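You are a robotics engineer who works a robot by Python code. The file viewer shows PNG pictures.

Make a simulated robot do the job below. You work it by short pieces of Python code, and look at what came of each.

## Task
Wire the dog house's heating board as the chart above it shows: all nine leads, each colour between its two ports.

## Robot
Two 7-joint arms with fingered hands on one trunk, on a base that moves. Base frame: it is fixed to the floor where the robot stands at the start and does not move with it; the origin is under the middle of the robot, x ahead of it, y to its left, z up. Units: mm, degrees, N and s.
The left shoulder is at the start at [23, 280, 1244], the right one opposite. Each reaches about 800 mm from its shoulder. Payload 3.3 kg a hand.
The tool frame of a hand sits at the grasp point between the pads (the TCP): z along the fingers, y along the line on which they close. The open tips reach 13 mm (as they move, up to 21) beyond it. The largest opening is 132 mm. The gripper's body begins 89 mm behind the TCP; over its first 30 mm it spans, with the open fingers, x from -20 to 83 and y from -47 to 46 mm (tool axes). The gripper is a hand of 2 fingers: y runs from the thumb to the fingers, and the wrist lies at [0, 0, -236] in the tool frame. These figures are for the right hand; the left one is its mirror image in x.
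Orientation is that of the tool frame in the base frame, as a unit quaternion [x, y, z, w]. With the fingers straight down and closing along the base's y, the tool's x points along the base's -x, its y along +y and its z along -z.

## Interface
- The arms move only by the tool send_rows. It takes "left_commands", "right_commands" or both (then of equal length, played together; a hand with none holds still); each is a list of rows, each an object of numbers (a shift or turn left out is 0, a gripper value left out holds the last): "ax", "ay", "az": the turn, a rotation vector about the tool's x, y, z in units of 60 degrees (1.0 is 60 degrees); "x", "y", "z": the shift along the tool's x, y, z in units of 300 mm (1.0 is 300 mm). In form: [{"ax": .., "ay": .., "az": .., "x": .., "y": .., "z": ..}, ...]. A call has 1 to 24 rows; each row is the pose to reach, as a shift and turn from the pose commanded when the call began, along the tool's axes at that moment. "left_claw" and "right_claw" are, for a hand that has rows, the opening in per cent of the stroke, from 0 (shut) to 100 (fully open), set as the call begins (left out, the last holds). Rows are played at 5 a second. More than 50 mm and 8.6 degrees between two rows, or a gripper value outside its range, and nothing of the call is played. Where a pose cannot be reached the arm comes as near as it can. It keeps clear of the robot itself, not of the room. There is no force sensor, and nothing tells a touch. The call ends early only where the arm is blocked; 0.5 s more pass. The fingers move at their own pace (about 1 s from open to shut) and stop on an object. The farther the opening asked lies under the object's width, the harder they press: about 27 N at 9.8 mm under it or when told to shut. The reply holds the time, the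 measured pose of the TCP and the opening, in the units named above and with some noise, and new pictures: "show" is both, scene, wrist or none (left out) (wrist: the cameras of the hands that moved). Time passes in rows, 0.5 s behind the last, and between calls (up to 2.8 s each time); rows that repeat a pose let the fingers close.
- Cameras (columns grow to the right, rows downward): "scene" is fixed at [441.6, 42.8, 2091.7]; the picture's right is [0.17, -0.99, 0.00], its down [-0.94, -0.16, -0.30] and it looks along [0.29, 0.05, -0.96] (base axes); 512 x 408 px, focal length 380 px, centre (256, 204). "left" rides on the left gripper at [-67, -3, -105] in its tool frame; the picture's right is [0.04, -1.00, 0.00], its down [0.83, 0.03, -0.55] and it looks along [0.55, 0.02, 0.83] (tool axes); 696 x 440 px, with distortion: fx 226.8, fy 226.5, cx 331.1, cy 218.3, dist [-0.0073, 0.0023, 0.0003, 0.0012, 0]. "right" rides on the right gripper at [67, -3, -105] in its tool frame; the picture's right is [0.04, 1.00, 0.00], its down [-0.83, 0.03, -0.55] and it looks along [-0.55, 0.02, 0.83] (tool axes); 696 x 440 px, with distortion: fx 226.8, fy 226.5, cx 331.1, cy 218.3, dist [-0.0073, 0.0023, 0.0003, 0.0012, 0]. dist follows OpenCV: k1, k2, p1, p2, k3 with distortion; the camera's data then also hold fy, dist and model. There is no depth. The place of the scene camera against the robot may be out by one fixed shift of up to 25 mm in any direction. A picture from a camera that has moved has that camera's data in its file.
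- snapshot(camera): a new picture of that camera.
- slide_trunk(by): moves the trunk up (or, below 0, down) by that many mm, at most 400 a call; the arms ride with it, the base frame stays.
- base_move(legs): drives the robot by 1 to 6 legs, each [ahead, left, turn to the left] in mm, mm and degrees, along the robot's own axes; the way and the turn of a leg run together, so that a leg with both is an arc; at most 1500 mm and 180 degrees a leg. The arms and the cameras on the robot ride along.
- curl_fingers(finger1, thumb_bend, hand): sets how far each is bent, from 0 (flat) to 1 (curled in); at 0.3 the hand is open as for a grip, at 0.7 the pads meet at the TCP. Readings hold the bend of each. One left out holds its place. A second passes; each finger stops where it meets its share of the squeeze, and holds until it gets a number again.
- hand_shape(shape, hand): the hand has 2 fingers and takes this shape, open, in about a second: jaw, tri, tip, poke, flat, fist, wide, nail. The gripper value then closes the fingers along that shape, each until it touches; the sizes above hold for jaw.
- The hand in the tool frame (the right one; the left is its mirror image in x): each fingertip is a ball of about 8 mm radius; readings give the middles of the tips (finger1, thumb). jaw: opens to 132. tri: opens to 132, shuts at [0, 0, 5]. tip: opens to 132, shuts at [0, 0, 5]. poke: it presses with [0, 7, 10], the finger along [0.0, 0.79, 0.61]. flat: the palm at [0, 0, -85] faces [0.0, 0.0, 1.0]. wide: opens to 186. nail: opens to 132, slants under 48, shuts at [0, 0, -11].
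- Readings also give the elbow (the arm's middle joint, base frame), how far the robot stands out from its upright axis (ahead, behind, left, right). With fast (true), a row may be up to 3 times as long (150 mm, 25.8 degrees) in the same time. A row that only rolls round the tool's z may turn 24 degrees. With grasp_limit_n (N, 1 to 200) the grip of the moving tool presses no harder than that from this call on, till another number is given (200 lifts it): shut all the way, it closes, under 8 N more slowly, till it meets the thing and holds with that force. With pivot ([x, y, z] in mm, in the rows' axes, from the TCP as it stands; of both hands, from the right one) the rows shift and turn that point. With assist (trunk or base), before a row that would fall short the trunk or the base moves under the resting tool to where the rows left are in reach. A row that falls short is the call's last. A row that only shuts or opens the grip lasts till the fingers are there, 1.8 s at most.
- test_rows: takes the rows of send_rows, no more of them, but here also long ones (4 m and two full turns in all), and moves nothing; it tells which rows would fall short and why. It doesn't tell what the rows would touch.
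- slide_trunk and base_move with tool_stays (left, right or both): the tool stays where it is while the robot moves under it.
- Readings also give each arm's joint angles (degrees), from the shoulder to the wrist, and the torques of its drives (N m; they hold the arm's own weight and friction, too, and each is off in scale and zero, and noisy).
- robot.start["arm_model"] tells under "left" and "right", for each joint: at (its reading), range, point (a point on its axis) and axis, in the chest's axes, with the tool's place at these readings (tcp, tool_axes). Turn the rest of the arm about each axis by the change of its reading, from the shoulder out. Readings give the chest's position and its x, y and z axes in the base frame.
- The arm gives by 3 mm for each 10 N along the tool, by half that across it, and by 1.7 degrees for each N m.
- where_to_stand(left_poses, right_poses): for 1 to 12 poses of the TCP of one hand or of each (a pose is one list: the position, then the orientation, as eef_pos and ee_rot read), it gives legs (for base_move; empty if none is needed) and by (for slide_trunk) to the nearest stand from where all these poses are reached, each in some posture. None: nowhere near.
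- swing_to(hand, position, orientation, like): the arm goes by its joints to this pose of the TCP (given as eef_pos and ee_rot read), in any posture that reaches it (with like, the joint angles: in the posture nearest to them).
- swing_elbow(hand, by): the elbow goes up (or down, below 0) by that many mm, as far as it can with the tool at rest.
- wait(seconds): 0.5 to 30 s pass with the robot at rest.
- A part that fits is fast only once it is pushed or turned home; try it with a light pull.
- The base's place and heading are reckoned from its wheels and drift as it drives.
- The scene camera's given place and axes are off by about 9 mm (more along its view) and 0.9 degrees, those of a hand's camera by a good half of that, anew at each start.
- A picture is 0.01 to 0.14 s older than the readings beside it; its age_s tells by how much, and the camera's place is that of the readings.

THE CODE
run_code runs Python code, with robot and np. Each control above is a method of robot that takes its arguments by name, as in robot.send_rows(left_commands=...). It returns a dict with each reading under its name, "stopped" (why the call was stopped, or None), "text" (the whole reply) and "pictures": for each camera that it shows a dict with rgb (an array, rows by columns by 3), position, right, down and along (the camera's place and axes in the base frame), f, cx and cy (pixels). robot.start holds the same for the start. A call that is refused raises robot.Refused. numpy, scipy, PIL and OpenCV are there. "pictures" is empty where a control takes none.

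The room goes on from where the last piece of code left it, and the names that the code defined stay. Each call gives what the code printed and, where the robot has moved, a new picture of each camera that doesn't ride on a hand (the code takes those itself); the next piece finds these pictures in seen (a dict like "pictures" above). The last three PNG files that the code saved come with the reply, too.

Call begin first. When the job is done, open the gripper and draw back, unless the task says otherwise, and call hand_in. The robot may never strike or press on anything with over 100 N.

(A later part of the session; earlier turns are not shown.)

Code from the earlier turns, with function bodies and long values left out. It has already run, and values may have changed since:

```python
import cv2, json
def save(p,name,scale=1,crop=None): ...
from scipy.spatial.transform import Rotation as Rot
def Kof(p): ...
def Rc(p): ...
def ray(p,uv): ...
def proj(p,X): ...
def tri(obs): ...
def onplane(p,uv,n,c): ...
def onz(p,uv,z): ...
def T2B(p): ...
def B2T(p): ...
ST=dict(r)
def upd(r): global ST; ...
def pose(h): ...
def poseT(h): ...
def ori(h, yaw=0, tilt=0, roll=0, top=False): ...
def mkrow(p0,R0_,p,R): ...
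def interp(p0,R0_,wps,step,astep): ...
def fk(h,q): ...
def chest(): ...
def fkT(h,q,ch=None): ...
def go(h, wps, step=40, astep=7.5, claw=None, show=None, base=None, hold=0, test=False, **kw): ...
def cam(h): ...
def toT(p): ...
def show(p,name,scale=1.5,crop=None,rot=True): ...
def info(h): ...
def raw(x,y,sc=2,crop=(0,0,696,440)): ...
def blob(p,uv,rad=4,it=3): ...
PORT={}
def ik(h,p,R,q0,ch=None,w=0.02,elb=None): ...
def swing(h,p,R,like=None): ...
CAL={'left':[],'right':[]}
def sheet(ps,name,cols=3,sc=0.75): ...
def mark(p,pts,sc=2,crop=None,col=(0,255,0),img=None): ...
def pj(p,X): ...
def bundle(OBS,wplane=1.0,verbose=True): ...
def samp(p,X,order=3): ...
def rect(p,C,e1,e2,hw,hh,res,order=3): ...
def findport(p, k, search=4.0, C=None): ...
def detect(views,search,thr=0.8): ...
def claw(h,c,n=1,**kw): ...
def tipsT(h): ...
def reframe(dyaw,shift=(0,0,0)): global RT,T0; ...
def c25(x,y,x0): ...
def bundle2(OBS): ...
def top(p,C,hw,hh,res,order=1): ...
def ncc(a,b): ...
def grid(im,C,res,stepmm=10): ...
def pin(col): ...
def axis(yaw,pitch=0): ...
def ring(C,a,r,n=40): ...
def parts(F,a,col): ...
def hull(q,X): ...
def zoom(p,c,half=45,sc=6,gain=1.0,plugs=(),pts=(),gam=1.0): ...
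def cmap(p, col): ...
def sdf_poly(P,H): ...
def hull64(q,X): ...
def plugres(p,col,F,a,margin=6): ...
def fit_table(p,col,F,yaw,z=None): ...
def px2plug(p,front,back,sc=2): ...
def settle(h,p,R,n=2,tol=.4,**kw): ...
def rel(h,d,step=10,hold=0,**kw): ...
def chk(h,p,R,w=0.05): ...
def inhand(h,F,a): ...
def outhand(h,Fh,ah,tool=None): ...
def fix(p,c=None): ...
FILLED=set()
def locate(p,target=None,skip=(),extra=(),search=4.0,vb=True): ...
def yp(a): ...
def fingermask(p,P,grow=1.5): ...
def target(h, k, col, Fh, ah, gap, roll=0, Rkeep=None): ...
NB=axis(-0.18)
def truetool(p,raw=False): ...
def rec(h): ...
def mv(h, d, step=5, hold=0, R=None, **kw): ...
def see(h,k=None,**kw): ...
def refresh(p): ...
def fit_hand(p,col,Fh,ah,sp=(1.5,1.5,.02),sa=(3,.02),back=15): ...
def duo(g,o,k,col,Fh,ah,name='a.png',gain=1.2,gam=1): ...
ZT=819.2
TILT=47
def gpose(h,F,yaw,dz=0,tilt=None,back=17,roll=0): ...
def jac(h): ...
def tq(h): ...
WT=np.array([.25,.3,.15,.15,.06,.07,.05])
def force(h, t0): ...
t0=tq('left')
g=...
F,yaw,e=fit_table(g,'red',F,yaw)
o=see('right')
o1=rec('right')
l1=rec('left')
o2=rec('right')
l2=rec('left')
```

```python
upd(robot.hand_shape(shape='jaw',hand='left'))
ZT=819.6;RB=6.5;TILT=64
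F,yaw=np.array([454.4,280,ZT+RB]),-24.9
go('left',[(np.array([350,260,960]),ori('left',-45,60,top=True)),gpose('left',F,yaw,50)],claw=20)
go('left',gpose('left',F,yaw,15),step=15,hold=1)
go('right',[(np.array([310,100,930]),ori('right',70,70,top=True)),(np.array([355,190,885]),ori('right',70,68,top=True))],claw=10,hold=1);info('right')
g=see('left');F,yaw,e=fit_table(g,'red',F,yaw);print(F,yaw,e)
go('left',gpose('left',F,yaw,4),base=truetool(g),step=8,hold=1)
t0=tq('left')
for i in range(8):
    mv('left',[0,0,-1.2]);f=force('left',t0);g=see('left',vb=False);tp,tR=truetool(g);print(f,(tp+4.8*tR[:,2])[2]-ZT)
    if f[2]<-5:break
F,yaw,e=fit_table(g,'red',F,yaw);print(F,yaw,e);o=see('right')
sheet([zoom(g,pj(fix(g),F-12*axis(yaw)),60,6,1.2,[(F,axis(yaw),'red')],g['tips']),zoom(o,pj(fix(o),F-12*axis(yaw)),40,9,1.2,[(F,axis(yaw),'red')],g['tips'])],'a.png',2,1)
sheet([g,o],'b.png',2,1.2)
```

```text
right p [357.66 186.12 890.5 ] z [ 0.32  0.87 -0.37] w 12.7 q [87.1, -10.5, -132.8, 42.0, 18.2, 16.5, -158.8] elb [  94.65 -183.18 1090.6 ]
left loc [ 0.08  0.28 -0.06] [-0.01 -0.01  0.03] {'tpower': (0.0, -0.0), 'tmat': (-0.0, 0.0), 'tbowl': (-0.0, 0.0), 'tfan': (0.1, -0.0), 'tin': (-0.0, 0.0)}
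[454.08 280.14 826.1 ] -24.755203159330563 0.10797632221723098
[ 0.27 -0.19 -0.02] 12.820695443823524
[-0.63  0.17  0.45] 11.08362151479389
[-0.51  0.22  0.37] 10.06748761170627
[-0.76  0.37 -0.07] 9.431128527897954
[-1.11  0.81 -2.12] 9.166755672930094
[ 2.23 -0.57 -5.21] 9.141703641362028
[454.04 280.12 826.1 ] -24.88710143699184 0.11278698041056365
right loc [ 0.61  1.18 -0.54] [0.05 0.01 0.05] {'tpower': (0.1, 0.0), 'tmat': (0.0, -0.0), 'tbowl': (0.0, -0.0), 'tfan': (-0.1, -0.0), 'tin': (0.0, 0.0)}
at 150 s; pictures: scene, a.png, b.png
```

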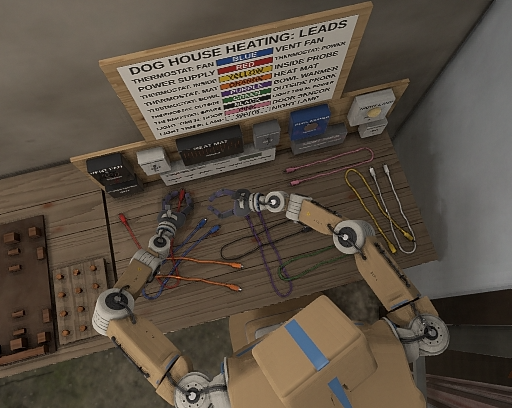

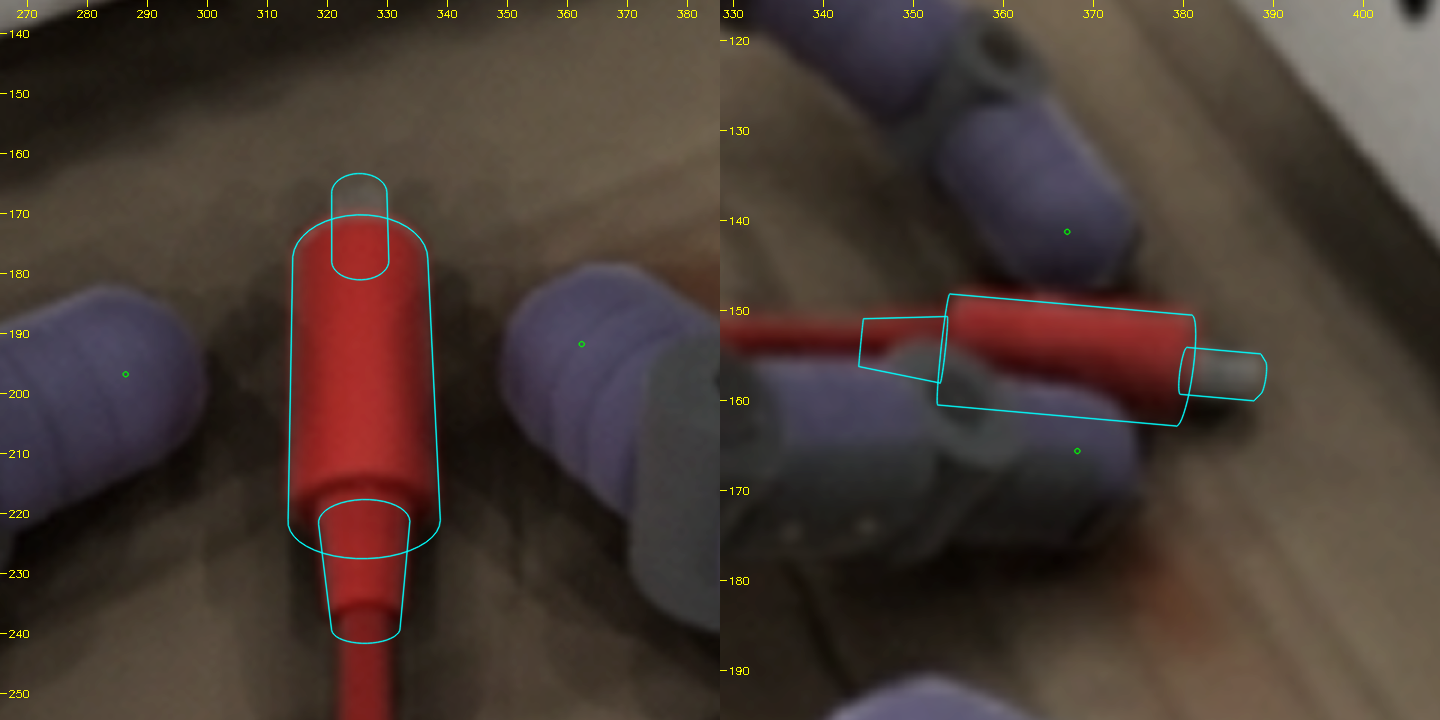

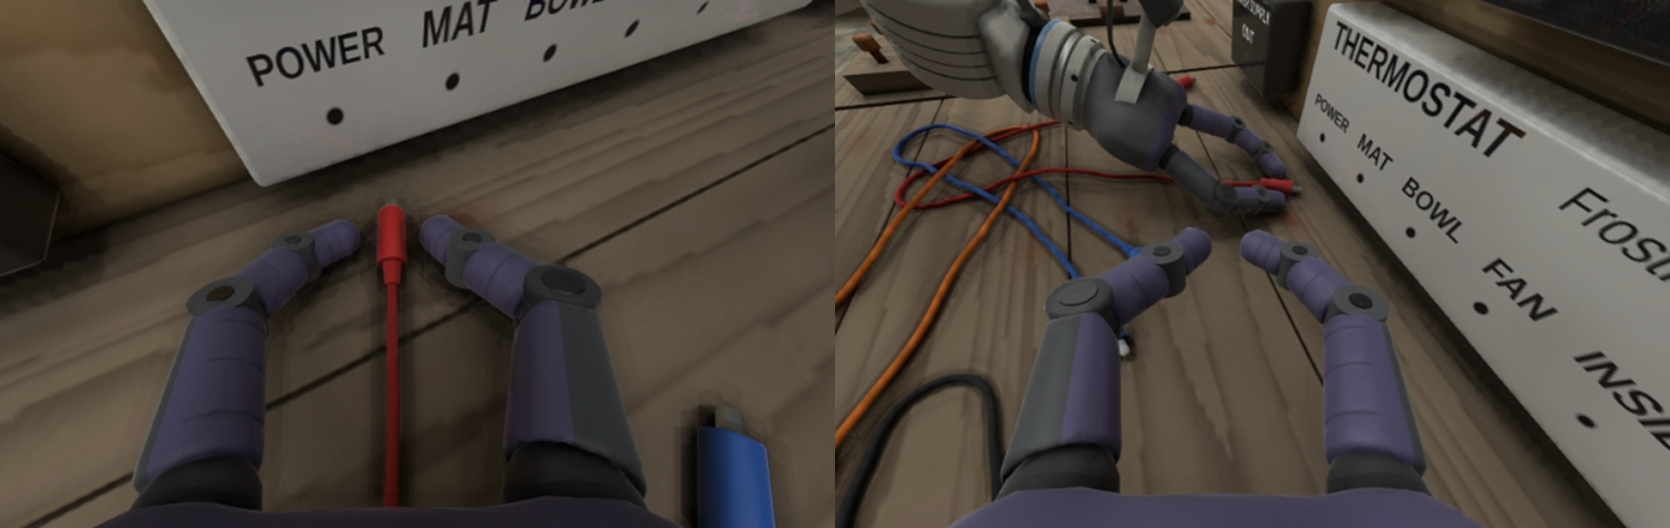

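```python
LBODY=28.2
mv('left',[0,0,1.0])
claw('left',0,4,grasp_limit_n=13);print(ST['left_width'],ST['left_fingertips'],ST['clock'])
g1=see('left');F,yaw,e=fit_table(g1,'red',F,yaw);tp,tR=truetool(g1);Fh0,ah0=tR.T@(F-tp),tR.T@axis(yaw);print(F,yaw,Fh0,ah0)
mv('left',[0,0,12],hold=1)
ims=[];ims2=[]
for i in range(3):
    g=see('left',vb=False);o=see('right',vb=False);Fw,aw=outhand(None,Fh0,ah0,truetool(g));print(ST['clock'],ST['left_width'],ST['left_fingertips'])
    ims.append(zoom(g,np.array([325,200]),50,6,1.2,[(Fw,aw,'red')]));ims2.append(zoom(o,pj(fix(o),Fw-8*aw),25,12,1.3,[(Fw,aw,'red')]))
    if i<2:upd(robot.wait(seconds=5))
sheet(ims+ims2,'a.png',3,1)
```

```text
8.0 [[0.5, 10.4, 5.5], [-0.2, -13.5, 4.4]] 151.6
left loc [-0.58  0.48  0.92] [0.03 0.05 0.03] {'tpower': (0.0, 0.0), 'tmat': (-0.0, -0.0), 'tbowl': (-0.0, -0.0), 'tfan': (0.1, 0.0)}
[453.31 279.5  826.1 ] -25.347706663069623 [-3.49 -0.78 18.37] [-0.43 -0.01  0.9 ]
152.8 7.9 [[0.5, 10.4, 5.5], [-0.2, -13.5, 4.4]]
157.8 8.1 [[0.2, 12.6, 4.9], [-0.2, -13.5, 4.4]]
162.8 7.3 [[0.2, 11.1, 4.7], [-0.2, -13.5, 4.4]]
at 163 s; pictures: scene, a.png
```

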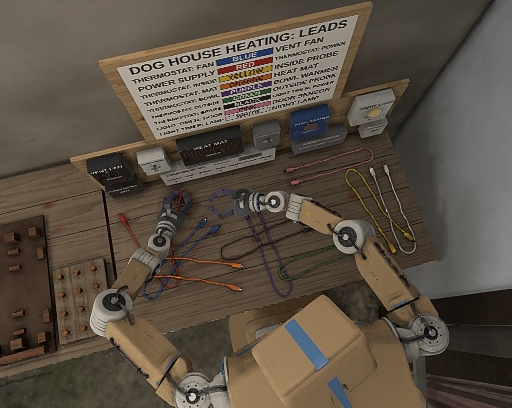

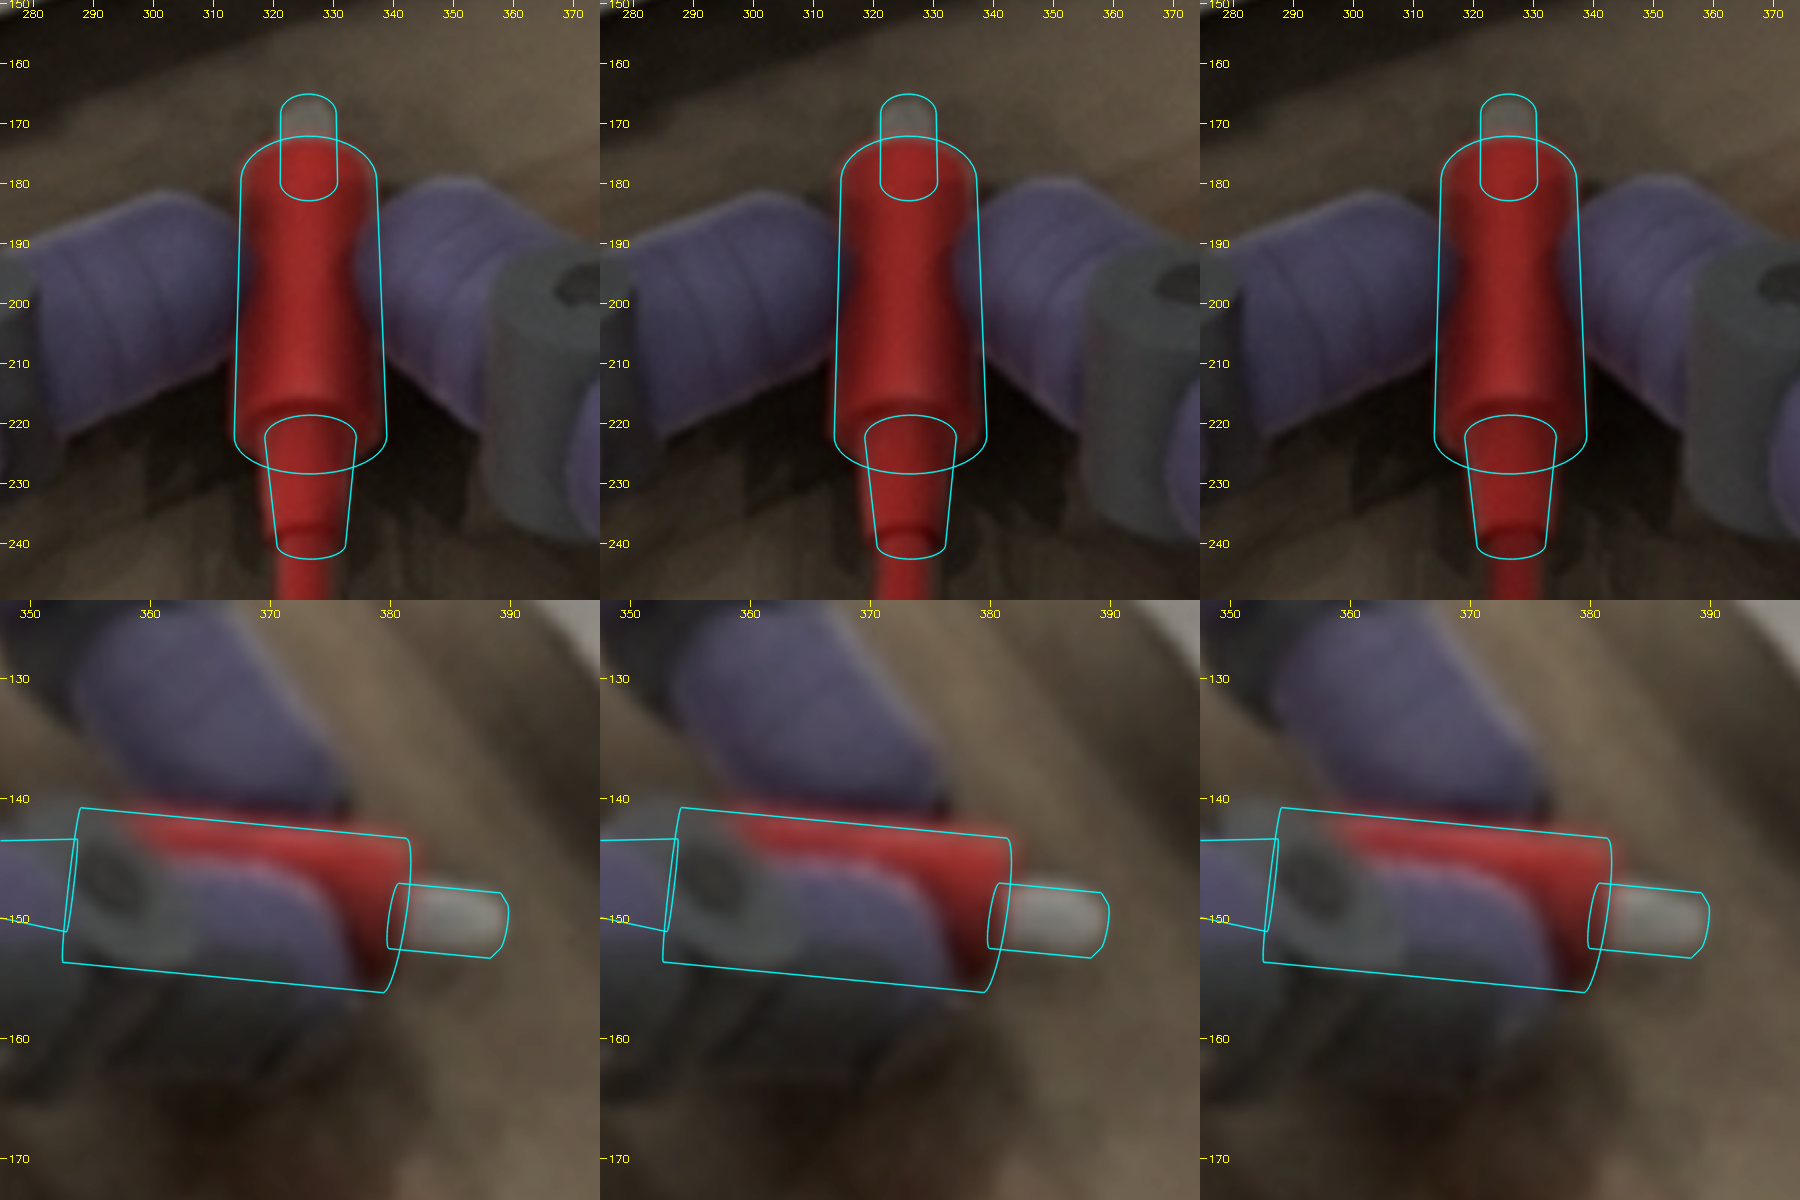

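```python
def target(h,k,col,Fh,ah,gap,roll=0,Rkeep=None):
    Rn=ori(h,0,TILT,roll,top=True) if Rkeep is None else Rkeep;a=Rn@ah;w=np.cross(a,NB);R=Rot.from_rotvec(w/max(np.linalg.norm(w),1e-9)*np.arcsin(np.linalg.norm(w))).as_matrix()@Rn
    return PORT[k]-NB*(gap+pin(col)[1])-R@Fh,R
def tiperr(g,k,col,Fh,ah):
    Fw,aw=outhand(None,Fh,ah,truetool(g));return Fw+pin(col)[1]*aw-PORT[k],yp(aw)
def servo(h,k,col,Fh,ah,gap,n=5,tol=.35,roll=0,refit=True,**kw):
    for i in range(n+1):
        g=see(h,k,vb=False,**kw)
        e,a=tiperr(g,k,col,Fh,ah);print(' servo',e,a)
        if (np.hypot(e[1],e[2])<tol and abs(e[0]+gap)<1.2 and np.abs(a).max()<1) or i==n:break
        P,R=target(h,k,col,Fh,ah,gap,Rkeep=truetool(g)[1])
        go(h,(P,R),base=truetool(g),step=4,astep=2,hold=1)
    return g
Fh,ah=Fh0,ah0
P,R=target('left','tpower','red',Fh,ah,12)
go('left',[(poseT('left')[0]+[-8,0,15],None),(P,R)],step=10,astep=4,hold=1)
g=see('left','tpower');Fh,ah,x=fit_hand(g,'red',Fh,ah);print(x)
g=servo('left','tpower','red',Fh,ah,3.5);o=see('right','tpower')
duo(g,o,'tpower','red',Fh,ah)
```

```text
left loc [-0.71  0.09  0.26] [-0.01  0.01 -0.03] {'tpower': (-0.0, 0.0), 'tmat': (0.0, -0.0), 'tbowl': (0.0, -0.0), 'tfan': (-0.0, 0.0)}
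[ 0.02  0.08 -0.02  0.57 -0.01]
 servo [-12.54  -0.65  -0.3 ] [ 0.53 -0.18]
 servo [-3.53 -0.69 -0.11] [-0.43  0.26]
 servo [-3.54  0.85  0.24] [-0.09 -0.13]
 servo [-4.84 -0.01  0.16] [-0.16 -0.13]
 servo [-2.75  0.09  0.12] [-0.   -0.15]
right loc [ 0.52  1.06 -0.4 ] [ 0.05 -0.03 -0.01] {'tpower': (-0.0, -0.0), 'tmat': (0.1, 0.1), 'tbowl': (0.0, 0.0), 'tfan': (-0.1, -0.0), 'tin': (0.0, -0.0)}
tip-port [-2.75  0.09  0.12] yaw,pitch [-0.   -0.15]
at 169 s; pictures: scene, a.png
```

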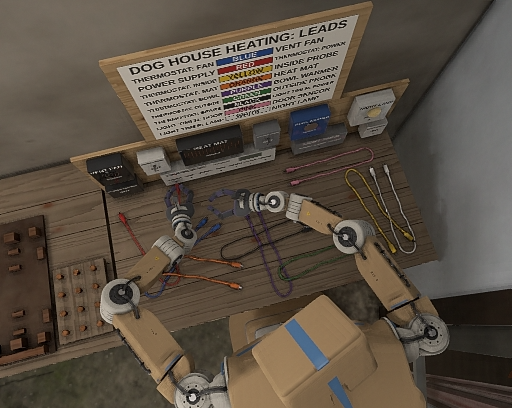

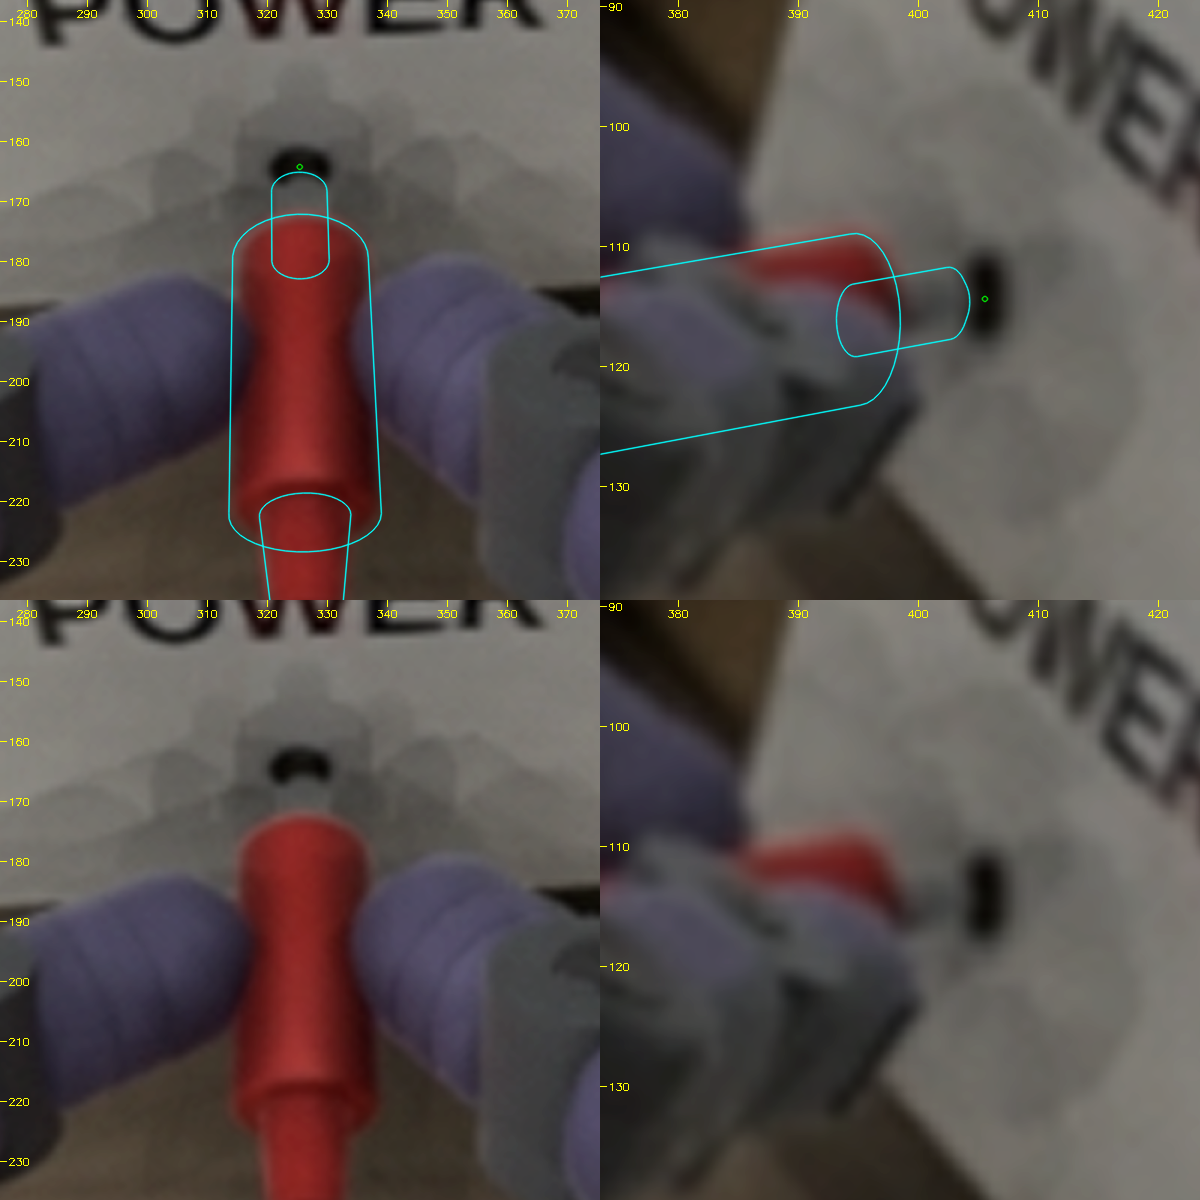

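```python
t0=tq('left');ims=[]
for i in range(7):
    mv('left',NB*2.5);f=force('left',t0);g=see('left',None,vb=False,skip=['tpower']);e,a=tiperr(g,'tpower','red',Fh,ah);print(f,e,a,ST['left_width'])
    ims.append(zoom(g,np.array([325,195]),45,5,1.2))
    if f[0]>9 or e[0]>10:break
o=see('right',vb=False,skip=['tpower']);sheet(ims,'b.png',4,1)
duo(g,o,'tpower','red',Fh,ah)
```

```text
[-0.4   0.25  0.53] [0.06 0.9  0.4 ] [-0.12 -0.18] 7.2
[ 3.89 -0.58 -0.82] [ 2.37  0.26 -0.67] [-0.17 -0.22] 7.3
[ 3.8  -0.61 -0.2 ] [ 3.69 -0.34 -0.99] [-0.14 -0.23] 8.4
[ 6.91 -0.84 -0.68] [ 5.04 -0.35 -0.37] [-0.2  -0.25] 8.5
[ 5.24 -0.51  1.33] [ 6.34 -0.35 -0.  ] [-0.19 -0.22] 8.0
[12.7  -0.51 -1.18] [ 7.66 -0.14 -0.12] [-0.22 -0.33] 8.4
tip-port [ 7.66 -0.14 -0.12] yaw,pitch [-0.22 -0.33]
at 173 s; pictures: scene, b.png, a.png
```

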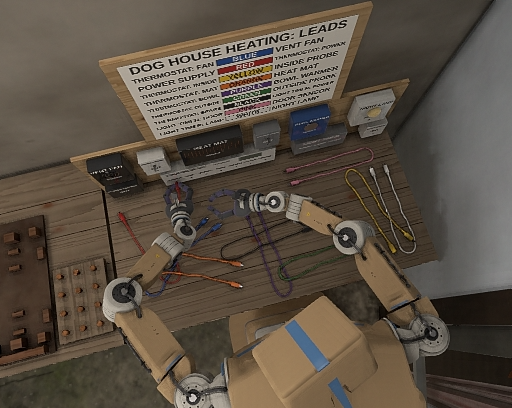

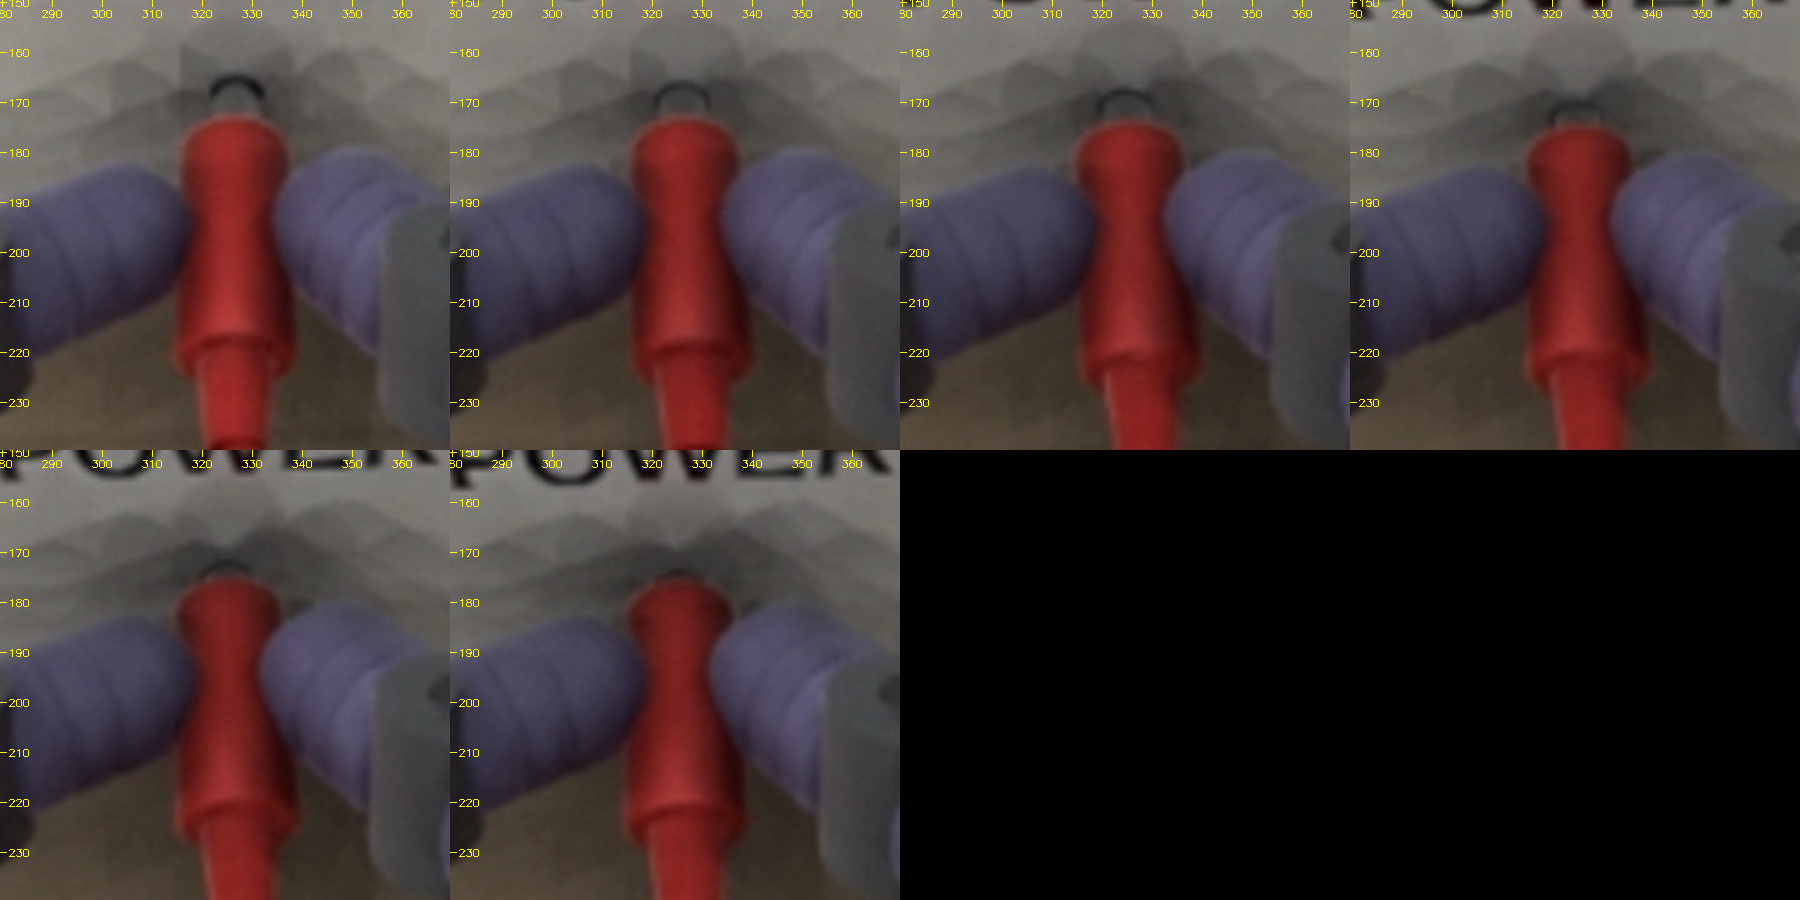

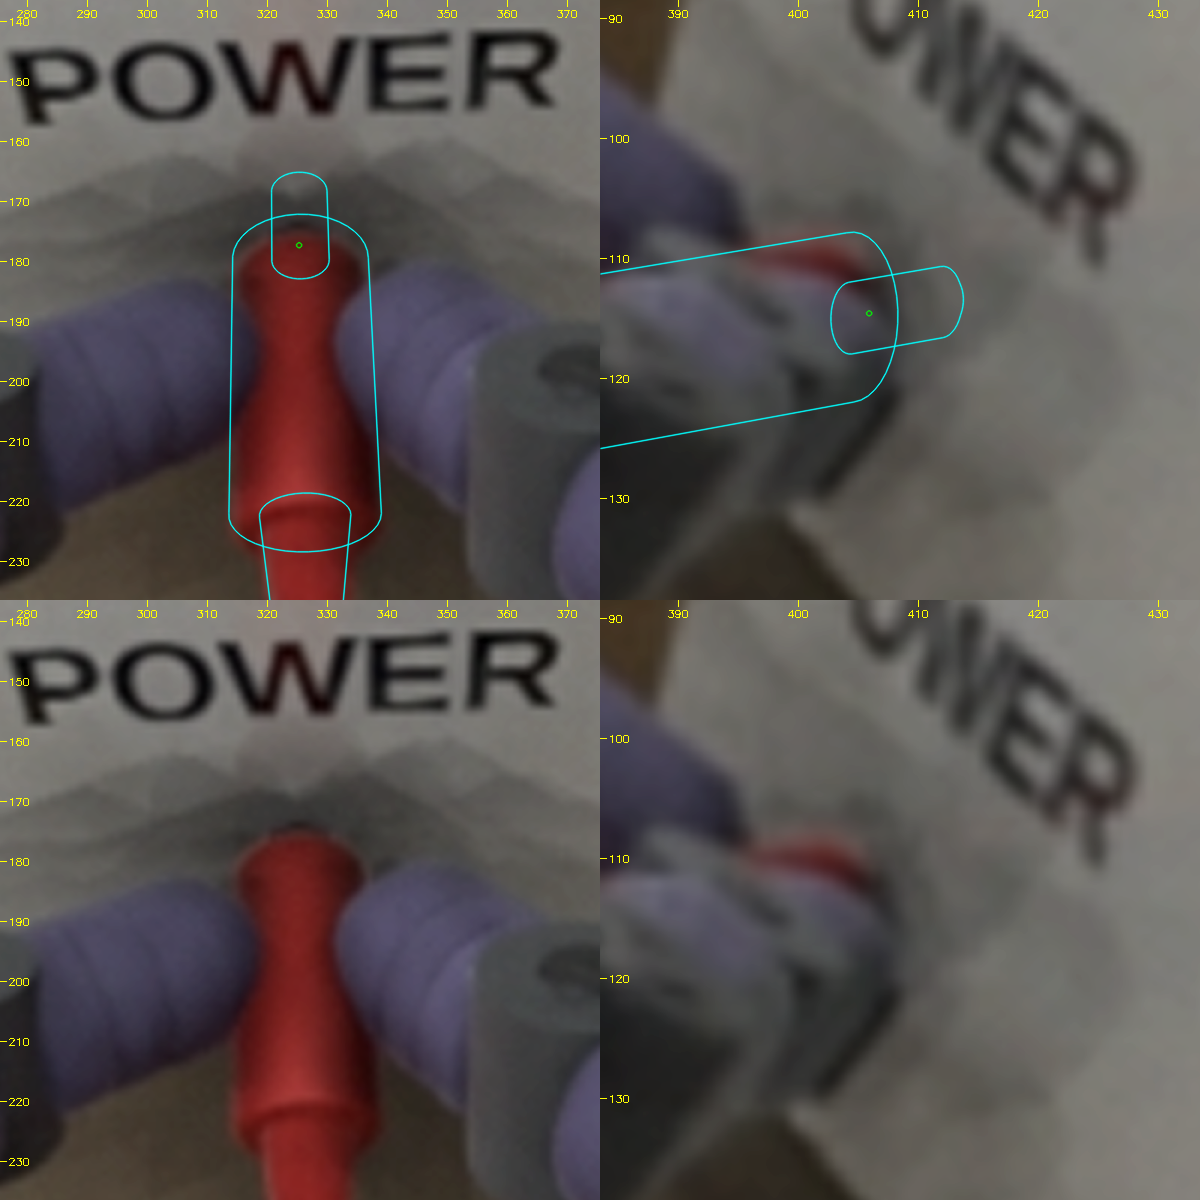

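```python
ims=[]
claw('left',0,2,grasp_limit_n=24)
for i in range(6):
    mv('left',NB*2);f=force('left',t0);g=see('left',None,vb=False,skip=['tpower']);F1,a1,x=fit_hand(g,'red',Fh,ah);e,a=tiperr(g,'tpower','red',F1,a1);print(f,tiperr(g,'tpower','red',Fh,ah)[0],e,a,ST['left_width'])
    ims.append(zoom(g,np.array([325,195]),45,5,1.2))
    if f[0]>24 or e[0]>9.3:break
o=see('right',vb=False,skip=['tpower']);sheet(ims,'b.png',4,1)
duo(g,o,'tpower','red',F1,a1)
```

```text
[ 8.44 -0.19 -1.01] [10.73 -0.1   0.51] [7.43 0.65 0.49] [1.49 0.05] 9.0
[13.67 -0.95 -3.75] [12.09 -0.28 -0.07] [ 8.84  0.28 -0.09] [1.14 0.09] 8.7
[15.34 -1.46 -2.96] [12.56 -0.25  0.61] [8.59 0.49 0.59] [ 1.35 -0.01] 8.8
[19.74 -1.65 -4.51] [13.83 -0.3   1.6 ] [8.4  1.02 1.57] [1.71 0.03] 9.6
[23.24 -1.46 -5.63] [13.92 -0.39  1.57] [8.35 0.78 1.55] [ 1.41 -0.02] 9.7
[26.06 -2.3  -6.19] [14.09 -0.56  1.54] [8.47 0.87 1.52] [ 1.54 -0.02] 9.8
tip-port [8.47 0.87 1.52] yaw,pitch [ 1.54 -0.02]
at 177 s; pictures: scene, b.png, a.png
```

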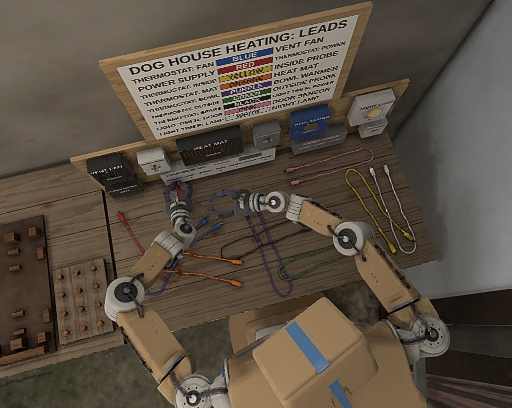

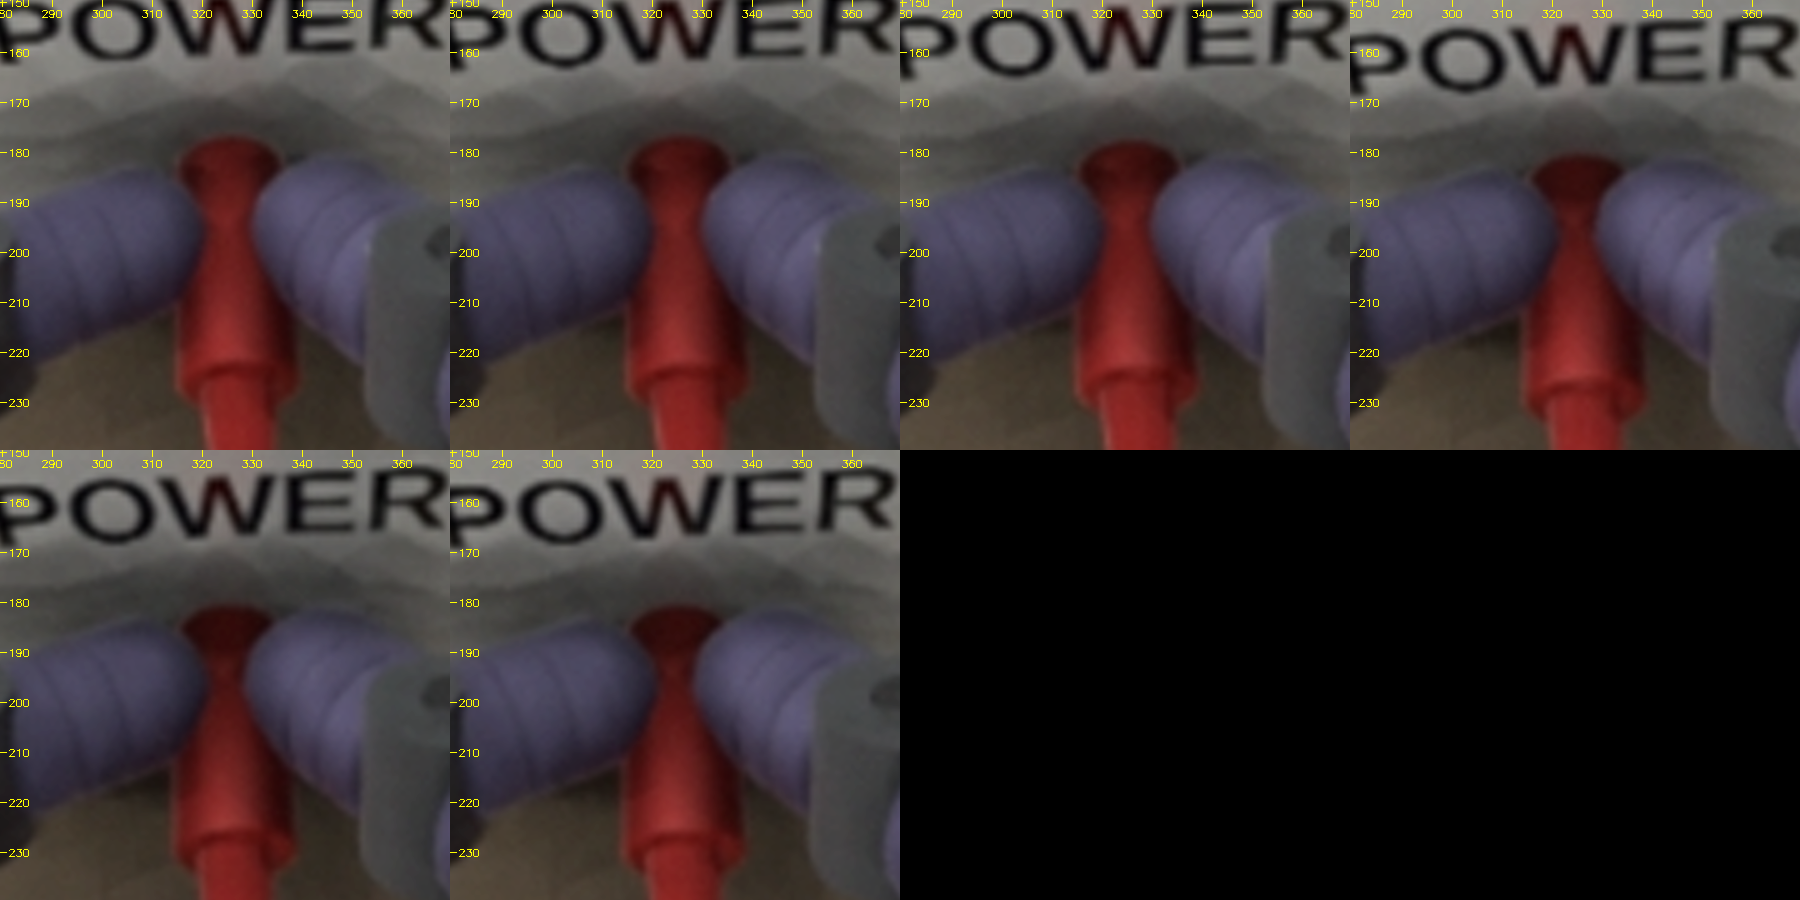

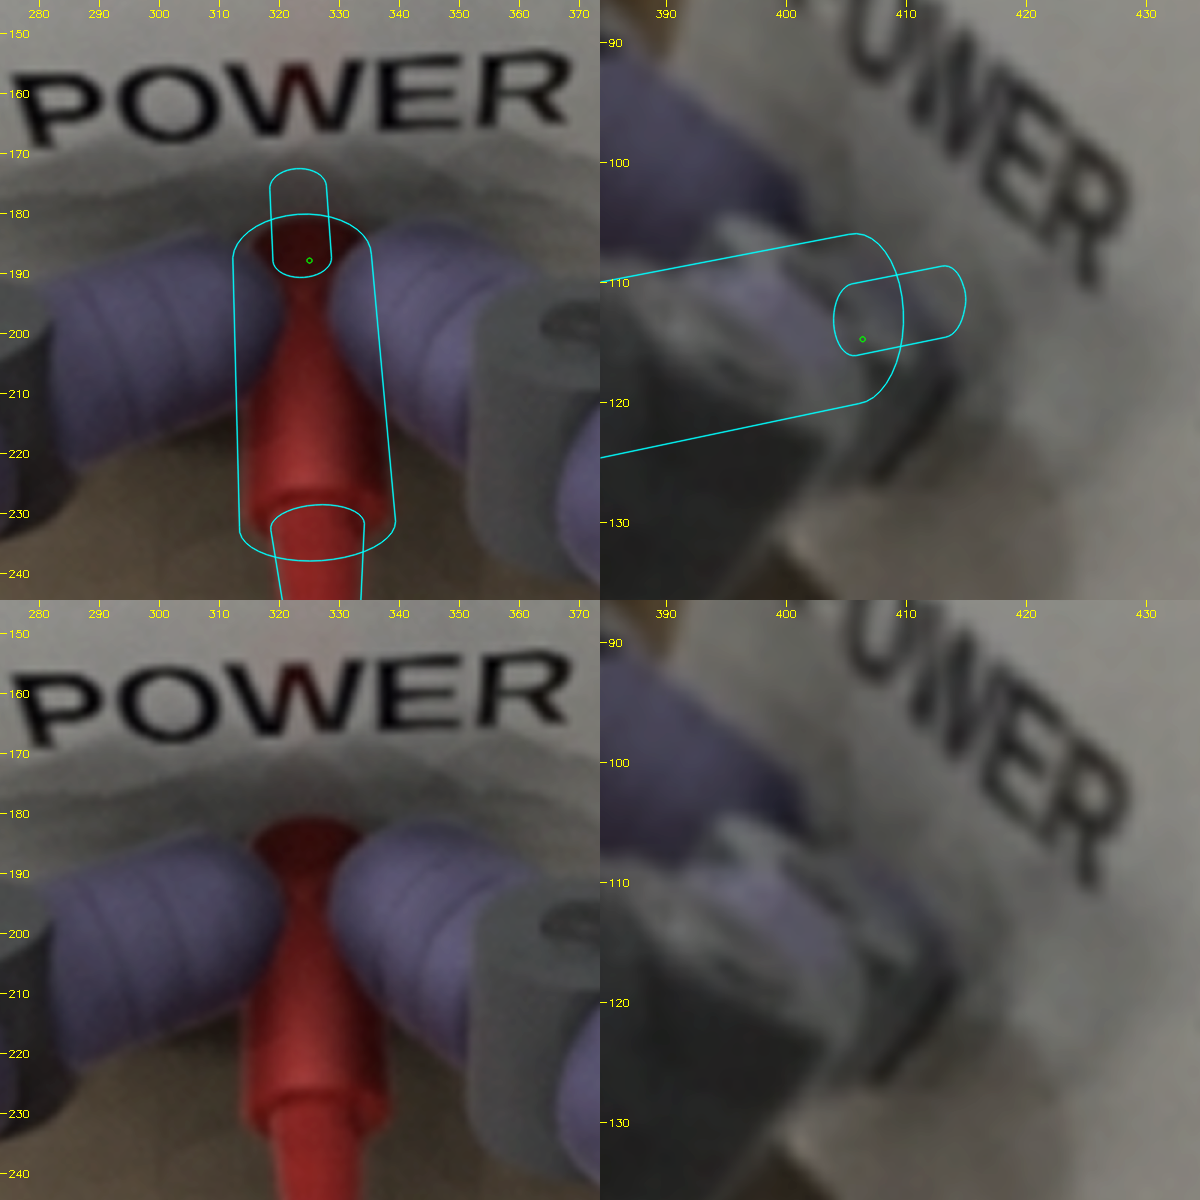

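```python
mv('left',-NB*7,step=4);print(force('left',t0))
claw('left',19,3);print(force('left',t0))
mv('left',[-22,0,10],step=8,hold=1)
FILLED.add('tpower')
g=see('left');o=see('right')
def seated(ps,k,col,name='a.png',gain=1.3,gam=1):
    ims=[]
    for ov in(1,0):
        for p in ps:
            q=fix(p);d=(PORT[k]-q['position'])@q['along'];half=int(np.clip(round(30*227/d/5)*5,15,60));sc=600//(2*half)
            im=zoom(p,pj(q,PORT[k]-12*NB),half,sc,gain,[(PORT[k],NB,col)]*ov,(),gam);ims.append(cv2.resize(im,(600,600)))
    sheet(ims,name,len(ps),1)
seated([g,o],'tpower','red')
```

```text
[11.62 -1.02 -5.12]
[4.45 1.12 1.65]
left loc [-0.33  0.52  0.1 ] [-0.    0.05  0.06] {'tmat': (0.0, -0.1), 'tbowl': (-0.0, 0.0), 'tfan': (-0.1, 0.1), 'tin': (0.1, -0.0)}
right loc [-0.08  0.95 -0.04] [ 0.03 -0.02 -0.  ] {'tmat': (0.0, 0.0), 'tbowl': (0.0, -0.0), 'tfan': (-0.1, -0.0), 'tin': (0.0, 0.0)}
at 181 s; pictures: scene, a.png
```

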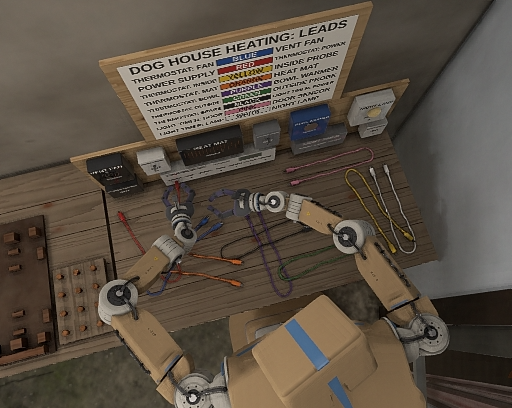

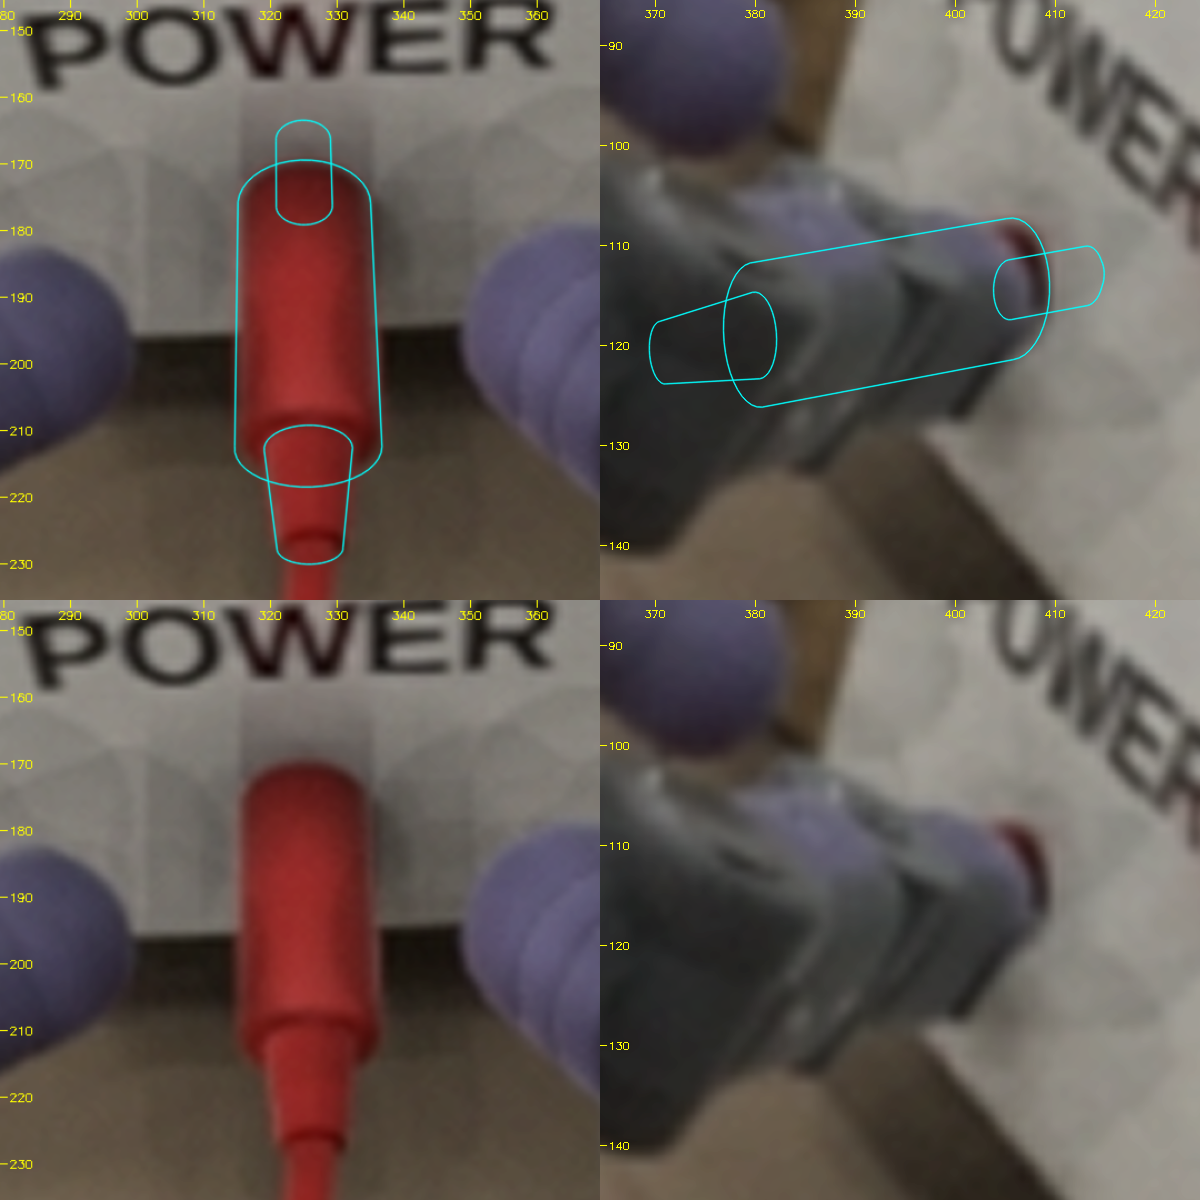

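```python
R=ori('left',0,TILT,top=True);P=PORT['tpower']-17*NB-4.8*R[:,2]
go('left',(P,R),base=truetool(g),step=6,hold=1)
claw('left',0,3,grasp_limit_n=2);t0=tq('left');print(ST['left_width'])
for i in range(3):
    mv('left',-NB*2);print(force('left',t0))
claw('left',19,3)
mv('left',[-14,0,12],step=8,hold=1)
g=see('left');o=see('right');seated([g,o],'tpower','red')
mv('left',[-40,0,50],step=15)
go('left',(np.array([340,440,930]),ori('left',0,50,top=True)),claw=60,hold=1);A=see('left');show(A,'b.png',2,rot=False)
```

```text
7.1
[-5.1  -0.05  1.22]
[-3.28 -0.76  0.8 ]
[-4.31 -1.07  1.05]
left loc [-0.74  0.6   0.17] [-0.01  0.04  0.04] {'tmat': (-0.0, -0.0), 'tbowl': (-0.0, 0.0), 'tfan': (-0.0, 0.1), 'tin': (0.0, -0.0)}
right loc [-0.07  1.05 -0.16] [ 0.03 -0.03 -0.01] {'tmat': (0.0, -0.0), 'tbowl': (0.0, -0.0), 'tfan': (-0.1, 0.0), 'tin': (0.0, -0.0)}
left loc [0.74 0.13 0.73] [ 0.06  0.02 -0.03] {'tmat': (-0.0, -0.0), 'tbowl': (0.0, -0.0), 'tfan': (0.0, 0.0)}
at 191 s; pictures: scene, a.png, b.png
```

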